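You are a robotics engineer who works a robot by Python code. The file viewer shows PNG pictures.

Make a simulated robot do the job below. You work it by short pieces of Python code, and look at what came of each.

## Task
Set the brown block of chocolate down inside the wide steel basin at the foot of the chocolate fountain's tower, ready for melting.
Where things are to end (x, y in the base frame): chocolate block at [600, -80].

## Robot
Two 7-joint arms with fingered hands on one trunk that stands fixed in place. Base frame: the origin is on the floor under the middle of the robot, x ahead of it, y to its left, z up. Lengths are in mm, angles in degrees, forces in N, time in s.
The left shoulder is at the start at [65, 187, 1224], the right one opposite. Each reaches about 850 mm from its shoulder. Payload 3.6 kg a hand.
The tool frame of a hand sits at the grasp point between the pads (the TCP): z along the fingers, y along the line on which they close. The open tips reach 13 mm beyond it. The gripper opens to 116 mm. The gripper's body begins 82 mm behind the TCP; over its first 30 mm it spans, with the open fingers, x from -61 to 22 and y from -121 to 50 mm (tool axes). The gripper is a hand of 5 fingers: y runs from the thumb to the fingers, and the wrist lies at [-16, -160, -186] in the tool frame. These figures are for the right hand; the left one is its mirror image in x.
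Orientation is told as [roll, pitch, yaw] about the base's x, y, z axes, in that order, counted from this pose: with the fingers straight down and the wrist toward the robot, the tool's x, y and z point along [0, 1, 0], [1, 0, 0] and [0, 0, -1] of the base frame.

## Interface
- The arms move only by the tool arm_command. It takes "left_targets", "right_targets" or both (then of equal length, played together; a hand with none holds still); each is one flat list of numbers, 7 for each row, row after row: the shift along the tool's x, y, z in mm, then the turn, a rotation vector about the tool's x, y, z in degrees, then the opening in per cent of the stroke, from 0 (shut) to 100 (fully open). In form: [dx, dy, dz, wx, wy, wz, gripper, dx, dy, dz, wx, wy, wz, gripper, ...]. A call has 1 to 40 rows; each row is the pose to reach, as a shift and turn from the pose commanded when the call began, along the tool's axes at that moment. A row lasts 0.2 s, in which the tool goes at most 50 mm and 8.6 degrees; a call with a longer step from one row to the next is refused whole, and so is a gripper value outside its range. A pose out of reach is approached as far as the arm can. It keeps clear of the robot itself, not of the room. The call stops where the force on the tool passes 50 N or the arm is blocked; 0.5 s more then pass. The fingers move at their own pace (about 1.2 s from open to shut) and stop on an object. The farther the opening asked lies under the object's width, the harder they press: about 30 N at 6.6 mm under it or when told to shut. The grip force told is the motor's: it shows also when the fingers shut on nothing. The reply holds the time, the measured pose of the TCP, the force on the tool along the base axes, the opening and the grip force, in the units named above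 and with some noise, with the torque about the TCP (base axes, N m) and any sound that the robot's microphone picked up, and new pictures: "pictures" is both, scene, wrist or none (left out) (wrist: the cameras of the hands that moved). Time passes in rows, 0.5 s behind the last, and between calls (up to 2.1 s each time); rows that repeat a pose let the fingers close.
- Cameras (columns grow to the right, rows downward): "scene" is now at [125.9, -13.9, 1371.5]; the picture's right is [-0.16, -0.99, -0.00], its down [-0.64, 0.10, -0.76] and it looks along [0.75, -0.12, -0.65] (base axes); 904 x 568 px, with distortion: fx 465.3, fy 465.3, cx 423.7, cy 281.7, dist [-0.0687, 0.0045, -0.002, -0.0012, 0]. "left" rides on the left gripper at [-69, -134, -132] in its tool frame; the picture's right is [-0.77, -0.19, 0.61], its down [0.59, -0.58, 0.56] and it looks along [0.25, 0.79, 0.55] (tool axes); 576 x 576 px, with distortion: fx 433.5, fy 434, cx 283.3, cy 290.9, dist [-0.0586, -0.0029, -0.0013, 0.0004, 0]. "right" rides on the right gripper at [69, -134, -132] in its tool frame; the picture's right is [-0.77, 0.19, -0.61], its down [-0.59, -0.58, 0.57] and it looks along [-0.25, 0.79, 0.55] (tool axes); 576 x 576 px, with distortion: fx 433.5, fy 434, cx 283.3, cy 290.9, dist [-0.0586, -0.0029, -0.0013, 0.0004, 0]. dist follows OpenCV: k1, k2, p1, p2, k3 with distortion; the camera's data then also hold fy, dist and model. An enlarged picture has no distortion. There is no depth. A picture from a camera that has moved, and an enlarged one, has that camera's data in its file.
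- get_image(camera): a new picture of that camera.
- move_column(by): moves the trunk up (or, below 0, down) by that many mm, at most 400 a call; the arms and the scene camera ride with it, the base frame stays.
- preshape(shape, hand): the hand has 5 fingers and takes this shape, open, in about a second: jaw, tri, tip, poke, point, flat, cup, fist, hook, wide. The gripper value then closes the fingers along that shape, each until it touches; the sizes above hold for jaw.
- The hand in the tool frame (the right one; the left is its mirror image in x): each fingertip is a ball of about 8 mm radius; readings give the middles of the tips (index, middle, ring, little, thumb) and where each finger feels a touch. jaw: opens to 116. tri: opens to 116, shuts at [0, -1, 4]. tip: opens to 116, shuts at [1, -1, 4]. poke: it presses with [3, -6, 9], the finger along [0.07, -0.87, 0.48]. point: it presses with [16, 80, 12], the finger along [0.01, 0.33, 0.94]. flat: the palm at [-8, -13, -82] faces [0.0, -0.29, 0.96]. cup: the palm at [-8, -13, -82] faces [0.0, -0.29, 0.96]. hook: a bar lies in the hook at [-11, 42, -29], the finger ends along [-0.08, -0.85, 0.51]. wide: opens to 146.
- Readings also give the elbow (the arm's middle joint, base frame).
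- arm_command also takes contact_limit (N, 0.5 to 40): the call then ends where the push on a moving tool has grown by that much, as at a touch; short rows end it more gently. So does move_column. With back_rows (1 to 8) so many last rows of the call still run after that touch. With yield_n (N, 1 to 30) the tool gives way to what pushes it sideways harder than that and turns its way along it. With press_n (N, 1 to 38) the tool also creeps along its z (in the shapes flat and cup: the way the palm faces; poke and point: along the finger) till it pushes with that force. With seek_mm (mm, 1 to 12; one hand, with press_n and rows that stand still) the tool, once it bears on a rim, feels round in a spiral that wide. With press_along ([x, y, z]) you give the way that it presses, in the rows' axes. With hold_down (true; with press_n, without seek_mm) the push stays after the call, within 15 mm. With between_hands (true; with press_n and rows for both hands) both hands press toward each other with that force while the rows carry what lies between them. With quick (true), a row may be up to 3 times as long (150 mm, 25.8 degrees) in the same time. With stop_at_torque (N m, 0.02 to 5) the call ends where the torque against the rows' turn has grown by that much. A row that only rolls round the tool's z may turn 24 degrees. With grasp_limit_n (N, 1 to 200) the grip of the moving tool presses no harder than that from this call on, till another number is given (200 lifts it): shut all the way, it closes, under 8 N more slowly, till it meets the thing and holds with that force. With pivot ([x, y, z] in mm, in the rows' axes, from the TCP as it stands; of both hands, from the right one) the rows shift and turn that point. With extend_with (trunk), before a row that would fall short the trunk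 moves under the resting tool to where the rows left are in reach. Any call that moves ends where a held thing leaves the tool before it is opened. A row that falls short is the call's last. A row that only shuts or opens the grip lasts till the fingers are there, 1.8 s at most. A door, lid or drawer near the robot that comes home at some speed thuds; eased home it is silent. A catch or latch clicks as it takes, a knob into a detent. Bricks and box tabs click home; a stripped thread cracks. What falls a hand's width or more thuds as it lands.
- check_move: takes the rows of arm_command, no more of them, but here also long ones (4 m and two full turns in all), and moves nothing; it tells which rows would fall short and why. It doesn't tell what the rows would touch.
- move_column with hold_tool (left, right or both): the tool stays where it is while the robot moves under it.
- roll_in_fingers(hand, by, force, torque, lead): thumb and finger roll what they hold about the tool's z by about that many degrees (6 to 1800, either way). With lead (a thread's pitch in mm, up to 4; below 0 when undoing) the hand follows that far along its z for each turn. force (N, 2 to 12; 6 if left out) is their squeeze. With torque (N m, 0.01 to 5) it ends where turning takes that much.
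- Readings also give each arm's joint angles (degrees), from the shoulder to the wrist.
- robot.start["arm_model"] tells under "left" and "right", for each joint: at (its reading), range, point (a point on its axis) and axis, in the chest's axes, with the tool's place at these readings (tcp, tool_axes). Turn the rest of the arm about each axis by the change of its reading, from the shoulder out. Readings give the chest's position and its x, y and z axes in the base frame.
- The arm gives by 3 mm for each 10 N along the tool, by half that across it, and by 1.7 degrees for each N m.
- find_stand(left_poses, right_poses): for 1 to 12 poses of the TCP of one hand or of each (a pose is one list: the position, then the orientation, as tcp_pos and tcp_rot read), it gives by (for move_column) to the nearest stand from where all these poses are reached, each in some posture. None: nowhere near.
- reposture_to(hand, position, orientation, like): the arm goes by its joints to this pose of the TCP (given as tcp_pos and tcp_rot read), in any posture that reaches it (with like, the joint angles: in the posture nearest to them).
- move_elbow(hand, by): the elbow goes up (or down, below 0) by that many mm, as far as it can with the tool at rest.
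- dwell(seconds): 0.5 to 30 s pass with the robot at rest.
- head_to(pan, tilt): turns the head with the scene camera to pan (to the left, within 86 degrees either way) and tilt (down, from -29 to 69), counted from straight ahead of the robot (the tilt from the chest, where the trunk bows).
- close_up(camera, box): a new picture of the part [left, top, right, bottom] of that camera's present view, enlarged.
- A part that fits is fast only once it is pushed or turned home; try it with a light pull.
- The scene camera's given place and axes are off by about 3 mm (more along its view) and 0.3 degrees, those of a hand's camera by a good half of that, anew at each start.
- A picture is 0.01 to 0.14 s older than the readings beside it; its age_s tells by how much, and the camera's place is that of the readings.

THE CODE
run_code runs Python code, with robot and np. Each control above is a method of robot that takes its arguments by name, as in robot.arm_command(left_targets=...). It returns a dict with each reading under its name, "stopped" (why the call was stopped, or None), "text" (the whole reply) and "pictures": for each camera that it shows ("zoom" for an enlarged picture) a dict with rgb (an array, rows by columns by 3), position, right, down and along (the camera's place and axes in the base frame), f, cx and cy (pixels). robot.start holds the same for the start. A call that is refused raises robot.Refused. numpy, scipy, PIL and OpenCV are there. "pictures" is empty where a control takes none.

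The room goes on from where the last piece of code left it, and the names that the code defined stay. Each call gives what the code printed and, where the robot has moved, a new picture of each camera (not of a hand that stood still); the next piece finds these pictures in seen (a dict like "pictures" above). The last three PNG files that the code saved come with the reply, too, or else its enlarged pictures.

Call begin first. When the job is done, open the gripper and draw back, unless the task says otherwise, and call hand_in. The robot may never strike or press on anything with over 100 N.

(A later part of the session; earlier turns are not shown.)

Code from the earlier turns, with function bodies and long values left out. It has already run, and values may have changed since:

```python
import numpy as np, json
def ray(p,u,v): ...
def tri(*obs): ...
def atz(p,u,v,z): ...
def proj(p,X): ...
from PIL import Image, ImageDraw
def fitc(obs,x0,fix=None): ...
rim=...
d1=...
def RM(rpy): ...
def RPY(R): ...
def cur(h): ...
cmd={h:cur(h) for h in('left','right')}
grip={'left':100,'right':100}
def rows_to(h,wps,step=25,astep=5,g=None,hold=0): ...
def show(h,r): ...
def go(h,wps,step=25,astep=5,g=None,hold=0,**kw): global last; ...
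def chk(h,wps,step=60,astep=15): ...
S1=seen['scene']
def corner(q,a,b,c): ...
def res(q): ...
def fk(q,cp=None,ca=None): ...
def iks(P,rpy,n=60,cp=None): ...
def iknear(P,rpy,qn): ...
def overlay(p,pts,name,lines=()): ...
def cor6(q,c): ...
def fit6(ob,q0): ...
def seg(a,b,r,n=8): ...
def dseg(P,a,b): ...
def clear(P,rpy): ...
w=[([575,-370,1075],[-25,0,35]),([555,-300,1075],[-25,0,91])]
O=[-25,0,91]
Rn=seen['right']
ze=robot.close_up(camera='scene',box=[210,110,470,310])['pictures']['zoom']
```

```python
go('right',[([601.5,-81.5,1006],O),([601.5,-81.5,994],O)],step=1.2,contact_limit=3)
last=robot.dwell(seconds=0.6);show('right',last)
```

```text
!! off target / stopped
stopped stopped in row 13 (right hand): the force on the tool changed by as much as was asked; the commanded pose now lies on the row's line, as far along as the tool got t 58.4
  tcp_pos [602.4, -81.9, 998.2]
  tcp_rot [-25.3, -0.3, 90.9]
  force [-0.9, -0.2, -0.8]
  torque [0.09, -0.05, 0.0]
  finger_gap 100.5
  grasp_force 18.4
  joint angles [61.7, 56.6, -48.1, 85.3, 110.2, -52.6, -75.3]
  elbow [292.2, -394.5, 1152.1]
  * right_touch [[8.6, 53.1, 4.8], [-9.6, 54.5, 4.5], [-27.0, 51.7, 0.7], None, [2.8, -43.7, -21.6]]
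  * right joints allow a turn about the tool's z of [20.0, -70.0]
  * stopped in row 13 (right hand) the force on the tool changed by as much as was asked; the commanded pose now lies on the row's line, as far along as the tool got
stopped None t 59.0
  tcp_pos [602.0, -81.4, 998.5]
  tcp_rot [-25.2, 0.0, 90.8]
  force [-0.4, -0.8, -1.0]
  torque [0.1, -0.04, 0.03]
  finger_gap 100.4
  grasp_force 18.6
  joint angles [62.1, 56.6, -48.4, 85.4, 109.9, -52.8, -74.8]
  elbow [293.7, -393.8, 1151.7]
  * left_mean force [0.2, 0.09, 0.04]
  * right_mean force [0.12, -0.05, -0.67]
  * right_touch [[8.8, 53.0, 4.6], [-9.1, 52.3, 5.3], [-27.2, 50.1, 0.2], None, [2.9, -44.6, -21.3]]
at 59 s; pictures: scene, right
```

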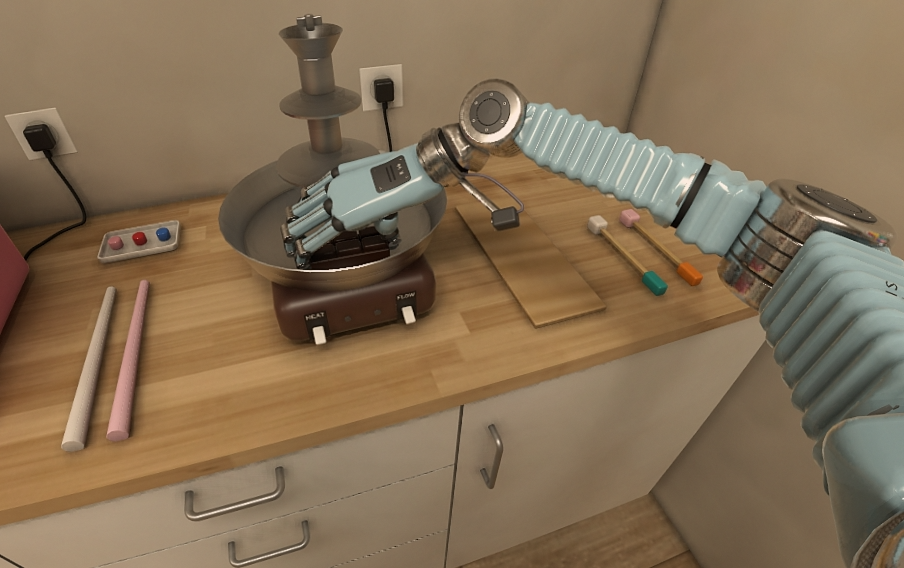

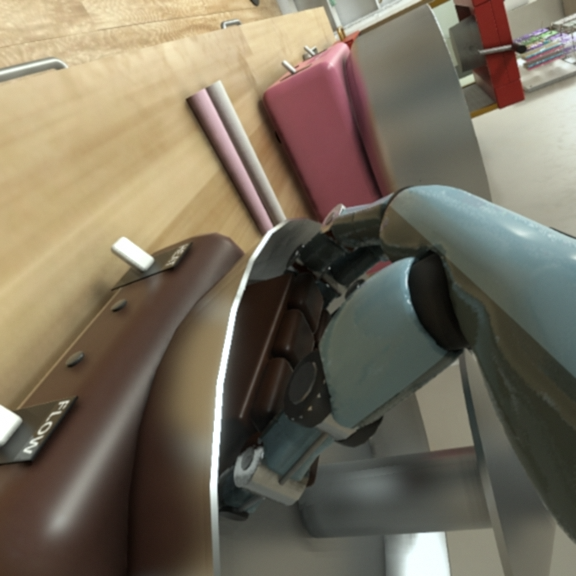

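```python
cmd['right']=cur('right')
Pp=cmd['right'][0]+[0,0,-1.0]
go('right',[(Pp,O)],step=0.5,hold=3)
rows=[]
for g_ in (84,88,92,96,100,100,100): rows+=[0,0,0,0,0,0,g_]
last=robot.arm_command(right_targets=rows);grip['right']=100;show('right',last);print(last['right_fingertips'])
ze=robot.close_up(camera='scene',box=[210,110,470,310])['pictures']['zoom']
```

```text
stopped None t 60.0
  tcp_pos [602.5, -81.5, 998.5]
  tcp_rot [-25.0, -0.4, 91.3]
  force [-0.5, -2.1, 0.7]
  torque [0.1, -0.1, -0.02]
  finger_gap 100.6
  grasp_force 17.8
  joint angles [61.9, 56.1, -48.0, 84.3, 110.7, -53.6, -76.0]
  elbow [292.3, -391.8, 1148.1]
  * left_mean force [-0.3, 0.06, 0.07]
  * right_mean force [-0.51, 0.04, 0.7]
  * right_touch [[8.5, 55.3, 5.7], [-8.8, 54.1, 3.6], [-27.3, 52.2, -0.1], None, [3.0, -42.5, -20.2]]
  * right joints allow a turn about the tool's z of [20.0, -70.0]
stopped None t 62.6
  tcp_pos [602.6, -81.1, 998.4]
  tcp_rot [-24.6, -0.2, 91.4]
  force [0.4, 0.3, 1.1]
  torque [-0.01, 0.01, -0.02]
  finger_gap 115.7
  grasp_force 0.0
  joint angles [62.1, 56.0, -48.2, 84.2, 110.6, -53.6, -75.8]
  elbow [294.5, -392.2, 1153.3]
  * left_mean force [0.08, -0.09, -0.01]
  * right_mean force [0.14, 0.05, 0.26]
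  * right joints allow a turn about the tool's z of [20.0, -70.0]
[[9.3, 66.3, 5.2], [-10.0, 65.8, 5.0], [-27.1, 65.2, -0.8], [-44.0, 66.9, -20.4], [-0.4, -66.4, 3.8]]
at 63 s; pictures: scene, right, 075_zoom.png
```

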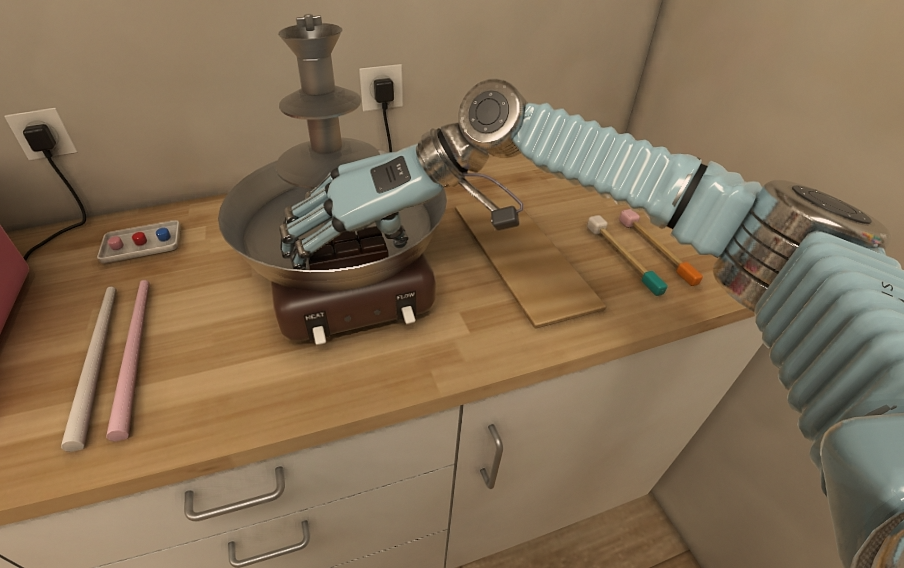

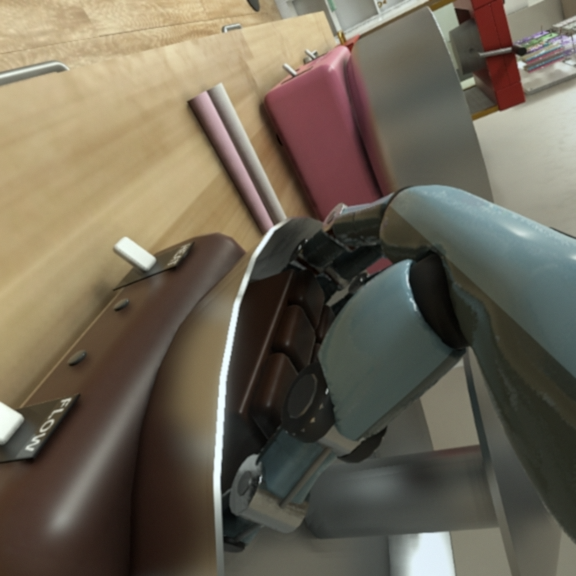

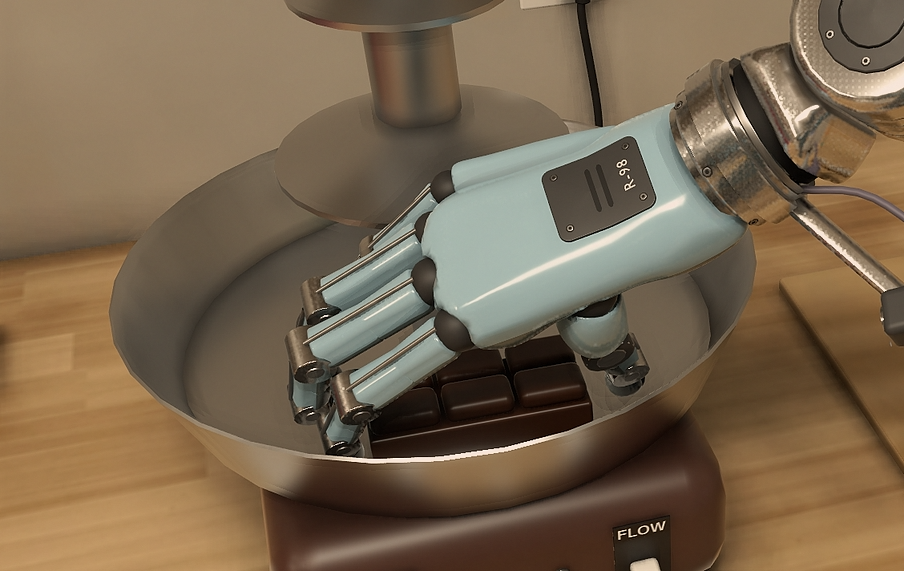

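```python
go('right',[([599,-80.5,1011],O),([595,-80.5,1025],O),([589,-80.5,1037],O),([580,-80.5,1050],O),([550,-80.5,1080],O)],step=4,contact_limit=3)
if not last['stopped']:
    go('right',[([520,-110,1150],O)],step=20,hold=2)
```

```text
stopped None t 68.5
  tcp_pos [549.9, -80.6, 1080.2]
  tcp_rot [-24.6, -0.2, 91.3]
  force [0.5, 0.0, 0.0]
  torque [0.0, 0.0, 0.01]
  finger_gap 115.7
  grasp_force 0.0
  joint angles [65.2, 65.9, -45.0, 99.4, 111.5, -55.0, -62.6]
  elbow [269.2, -419.3, 1196.0]
  * right joints allow a turn about the tool's z of [20.0, -140.0]
stopped None t 70.3
  tcp_pos [519.6, -111.2, 1150.9]
  tcp_rot [-24.6, -0.2, 91.4]
  force [0.5, 0.5, -0.5]
  torque [0.0, 0.01, -0.04]
  finger_gap 115.7
  grasp_force 0.0
  joint angles [67.4, 73.5, -38.3, 102.8, 118.2, -61.7, -60.0]
  elbow [244.7, -444.0, 1228.3]
  * left_mean force [0.11, 0.29, 0.16]
  * right_mean force [-0.16, 0.09, 0.4]
  * right joints allow a turn about the tool's z of [30.0, -140.0]
at 70 s; pictures: scene, right
```

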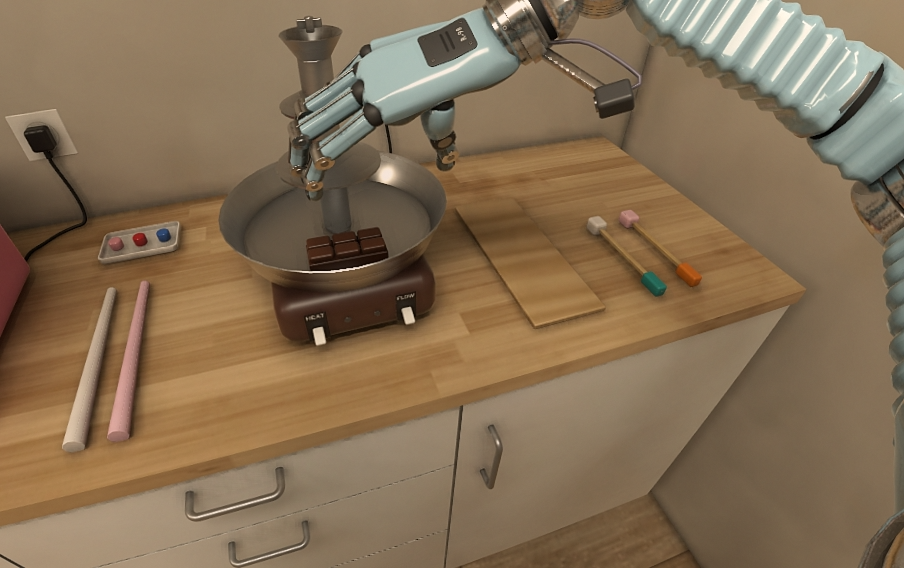

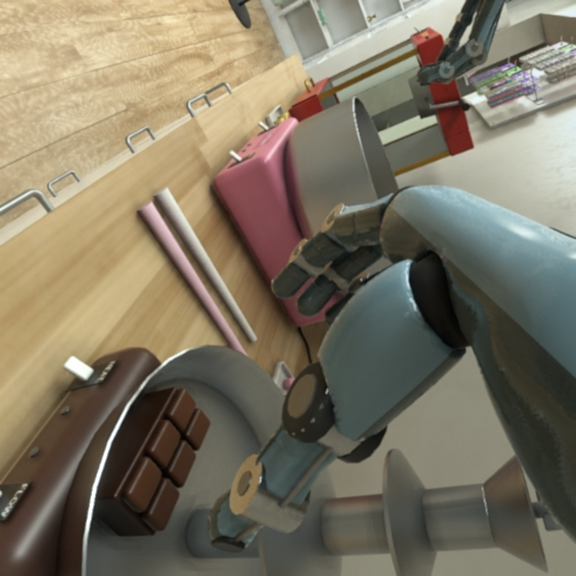

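```python
zf=robot.close_up(camera='right',box=[60,360,250,550])['pictures']['zoom']
zg=robot.close_up(camera='scene',box=[285,205,410,290])['pictures']['zoom']
go('right',[([470,-300,1170],[-20,0,70])],step=25,hold=2)
S2=robot.get_image(camera='scene')['pictures']['scene']
Image.fromarray(np.clip(np.abs(S1['rgb'].astype(int)-S2['rgb'])*3,0,255).astype(np.uint8)).save('diff.png')
Image.fromarray(zf['rgb']).save('zf.png');Image.fromarray(zg['rgb']).save('zg.png')
```

```text
stopped None t 72.5
  tcp_pos [473.5, -300.3, 1170.8]
  tcp_rot [-20.0, 0.1, 70.3]
  force [0.3, 0.0, 0.2]
  torque [0.0, 0.04, -0.03]
  finger_gap 115.7
  grasp_force 0.1
  joint angles [41.4, 108.0, -26.3, 102.3, 143.9, -56.8, -72.2]
  elbow [89.2, -487.2, 1313.5]
  * left_mean force [0.62, 0.32, -0.03]
  * right_mean force [-0.38, 0.02, 0.01]
  * right joints allow a turn about the tool's z of [50.0, -140.0]
at 72 s; pictures: scene, right, diff.png, zf.png, zg.png
```

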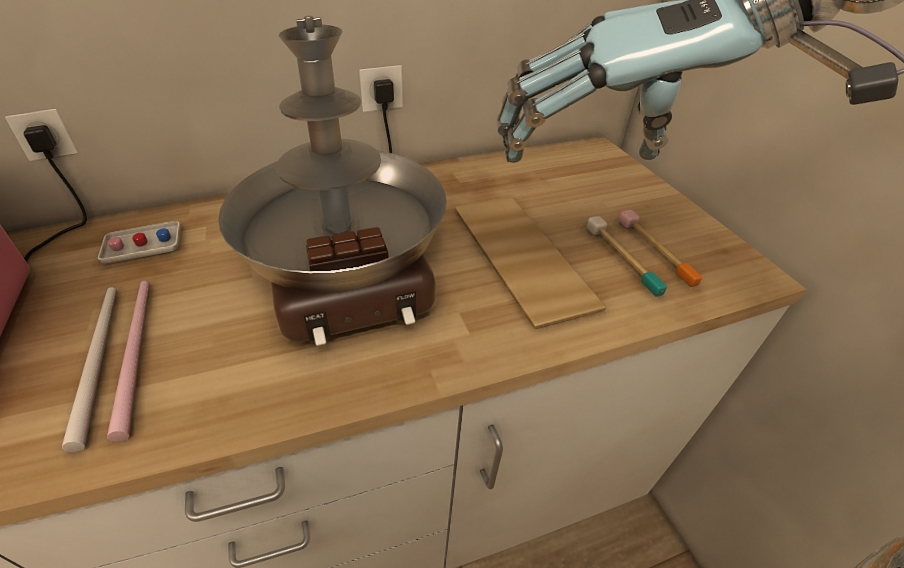

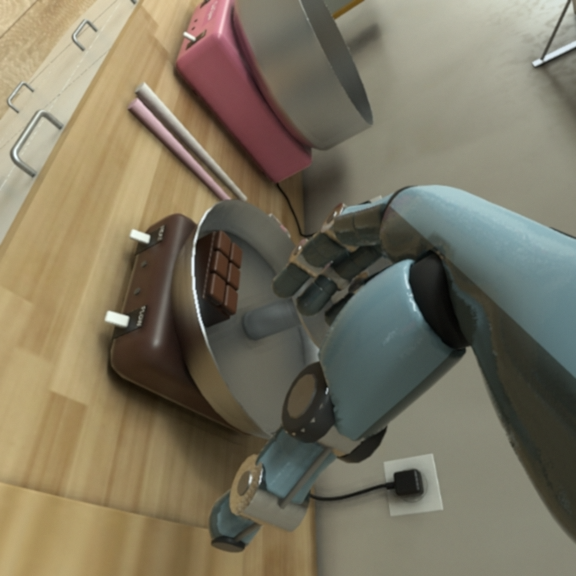

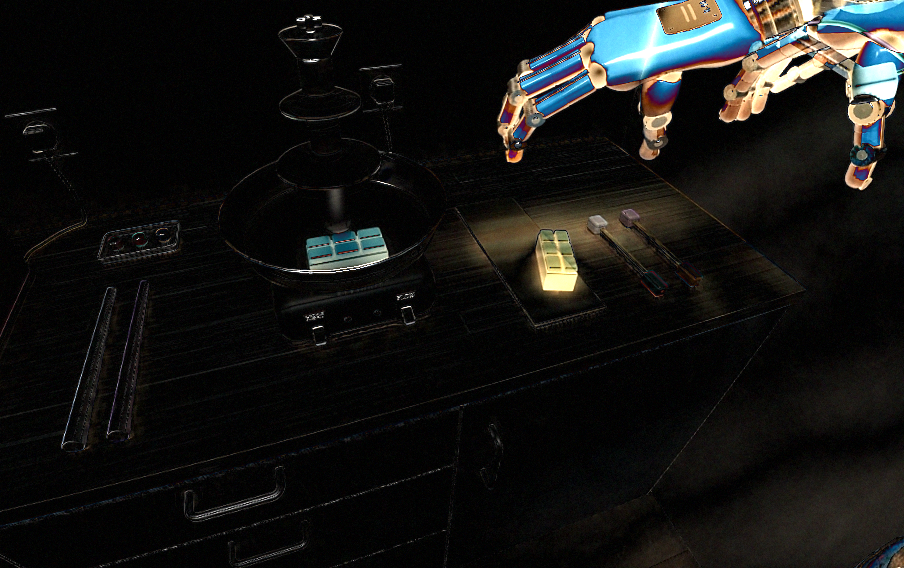

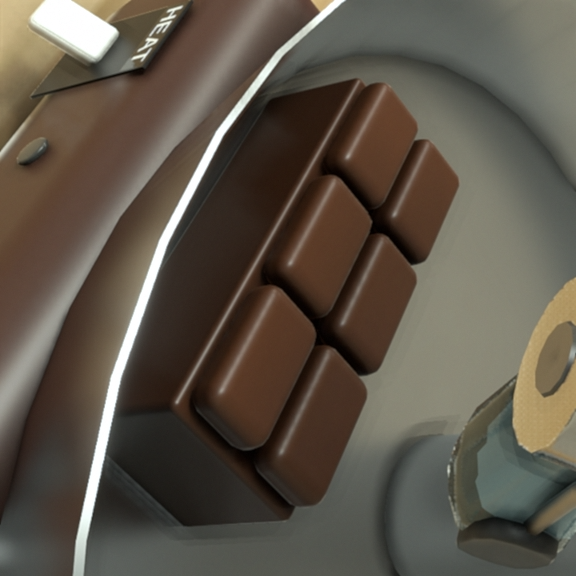

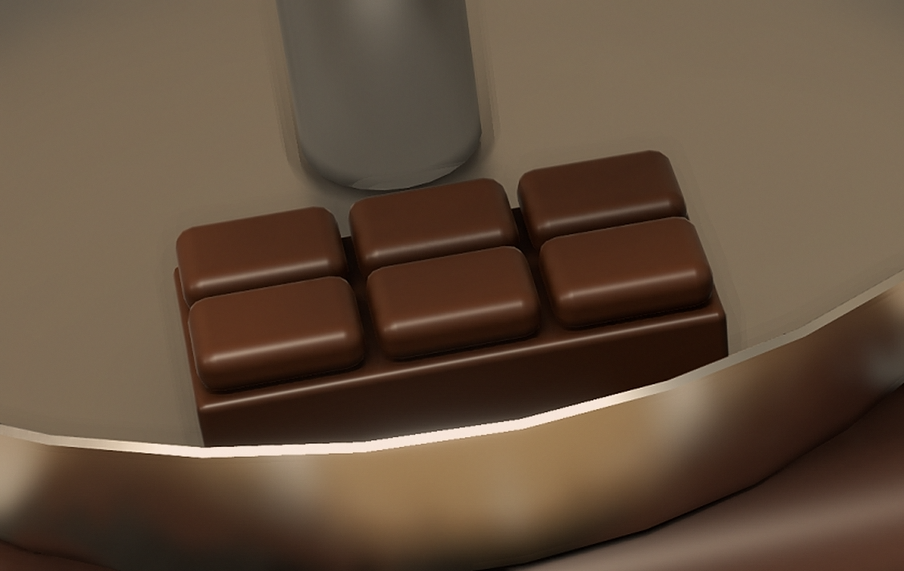

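```python
q=fit6([(zf,(-1,1,1),(175,408)),(zf,(1,1,1),(361,78)),(zf,(1,1,0),(268,99)),(zf,(-1,-1,1),(291,520)),(zf,(-1,-1,0),(183,526)),(zg,(1,1,1),(198,409)),(zg,(-1,1,1),(726,312)),(zg,(1,-1,1),(174,268))],np.array([600,-80,975,0,0,90.]))
```

```text
[ 6.029e+02 -7.690e+01  9.686e+02  8.000e-01 -5.000e-01  8.920e+01] 1.1
at 72 s; pictures: none, as the robot has not moved
```

Request:
hand_in()

```text
Handed in.
```

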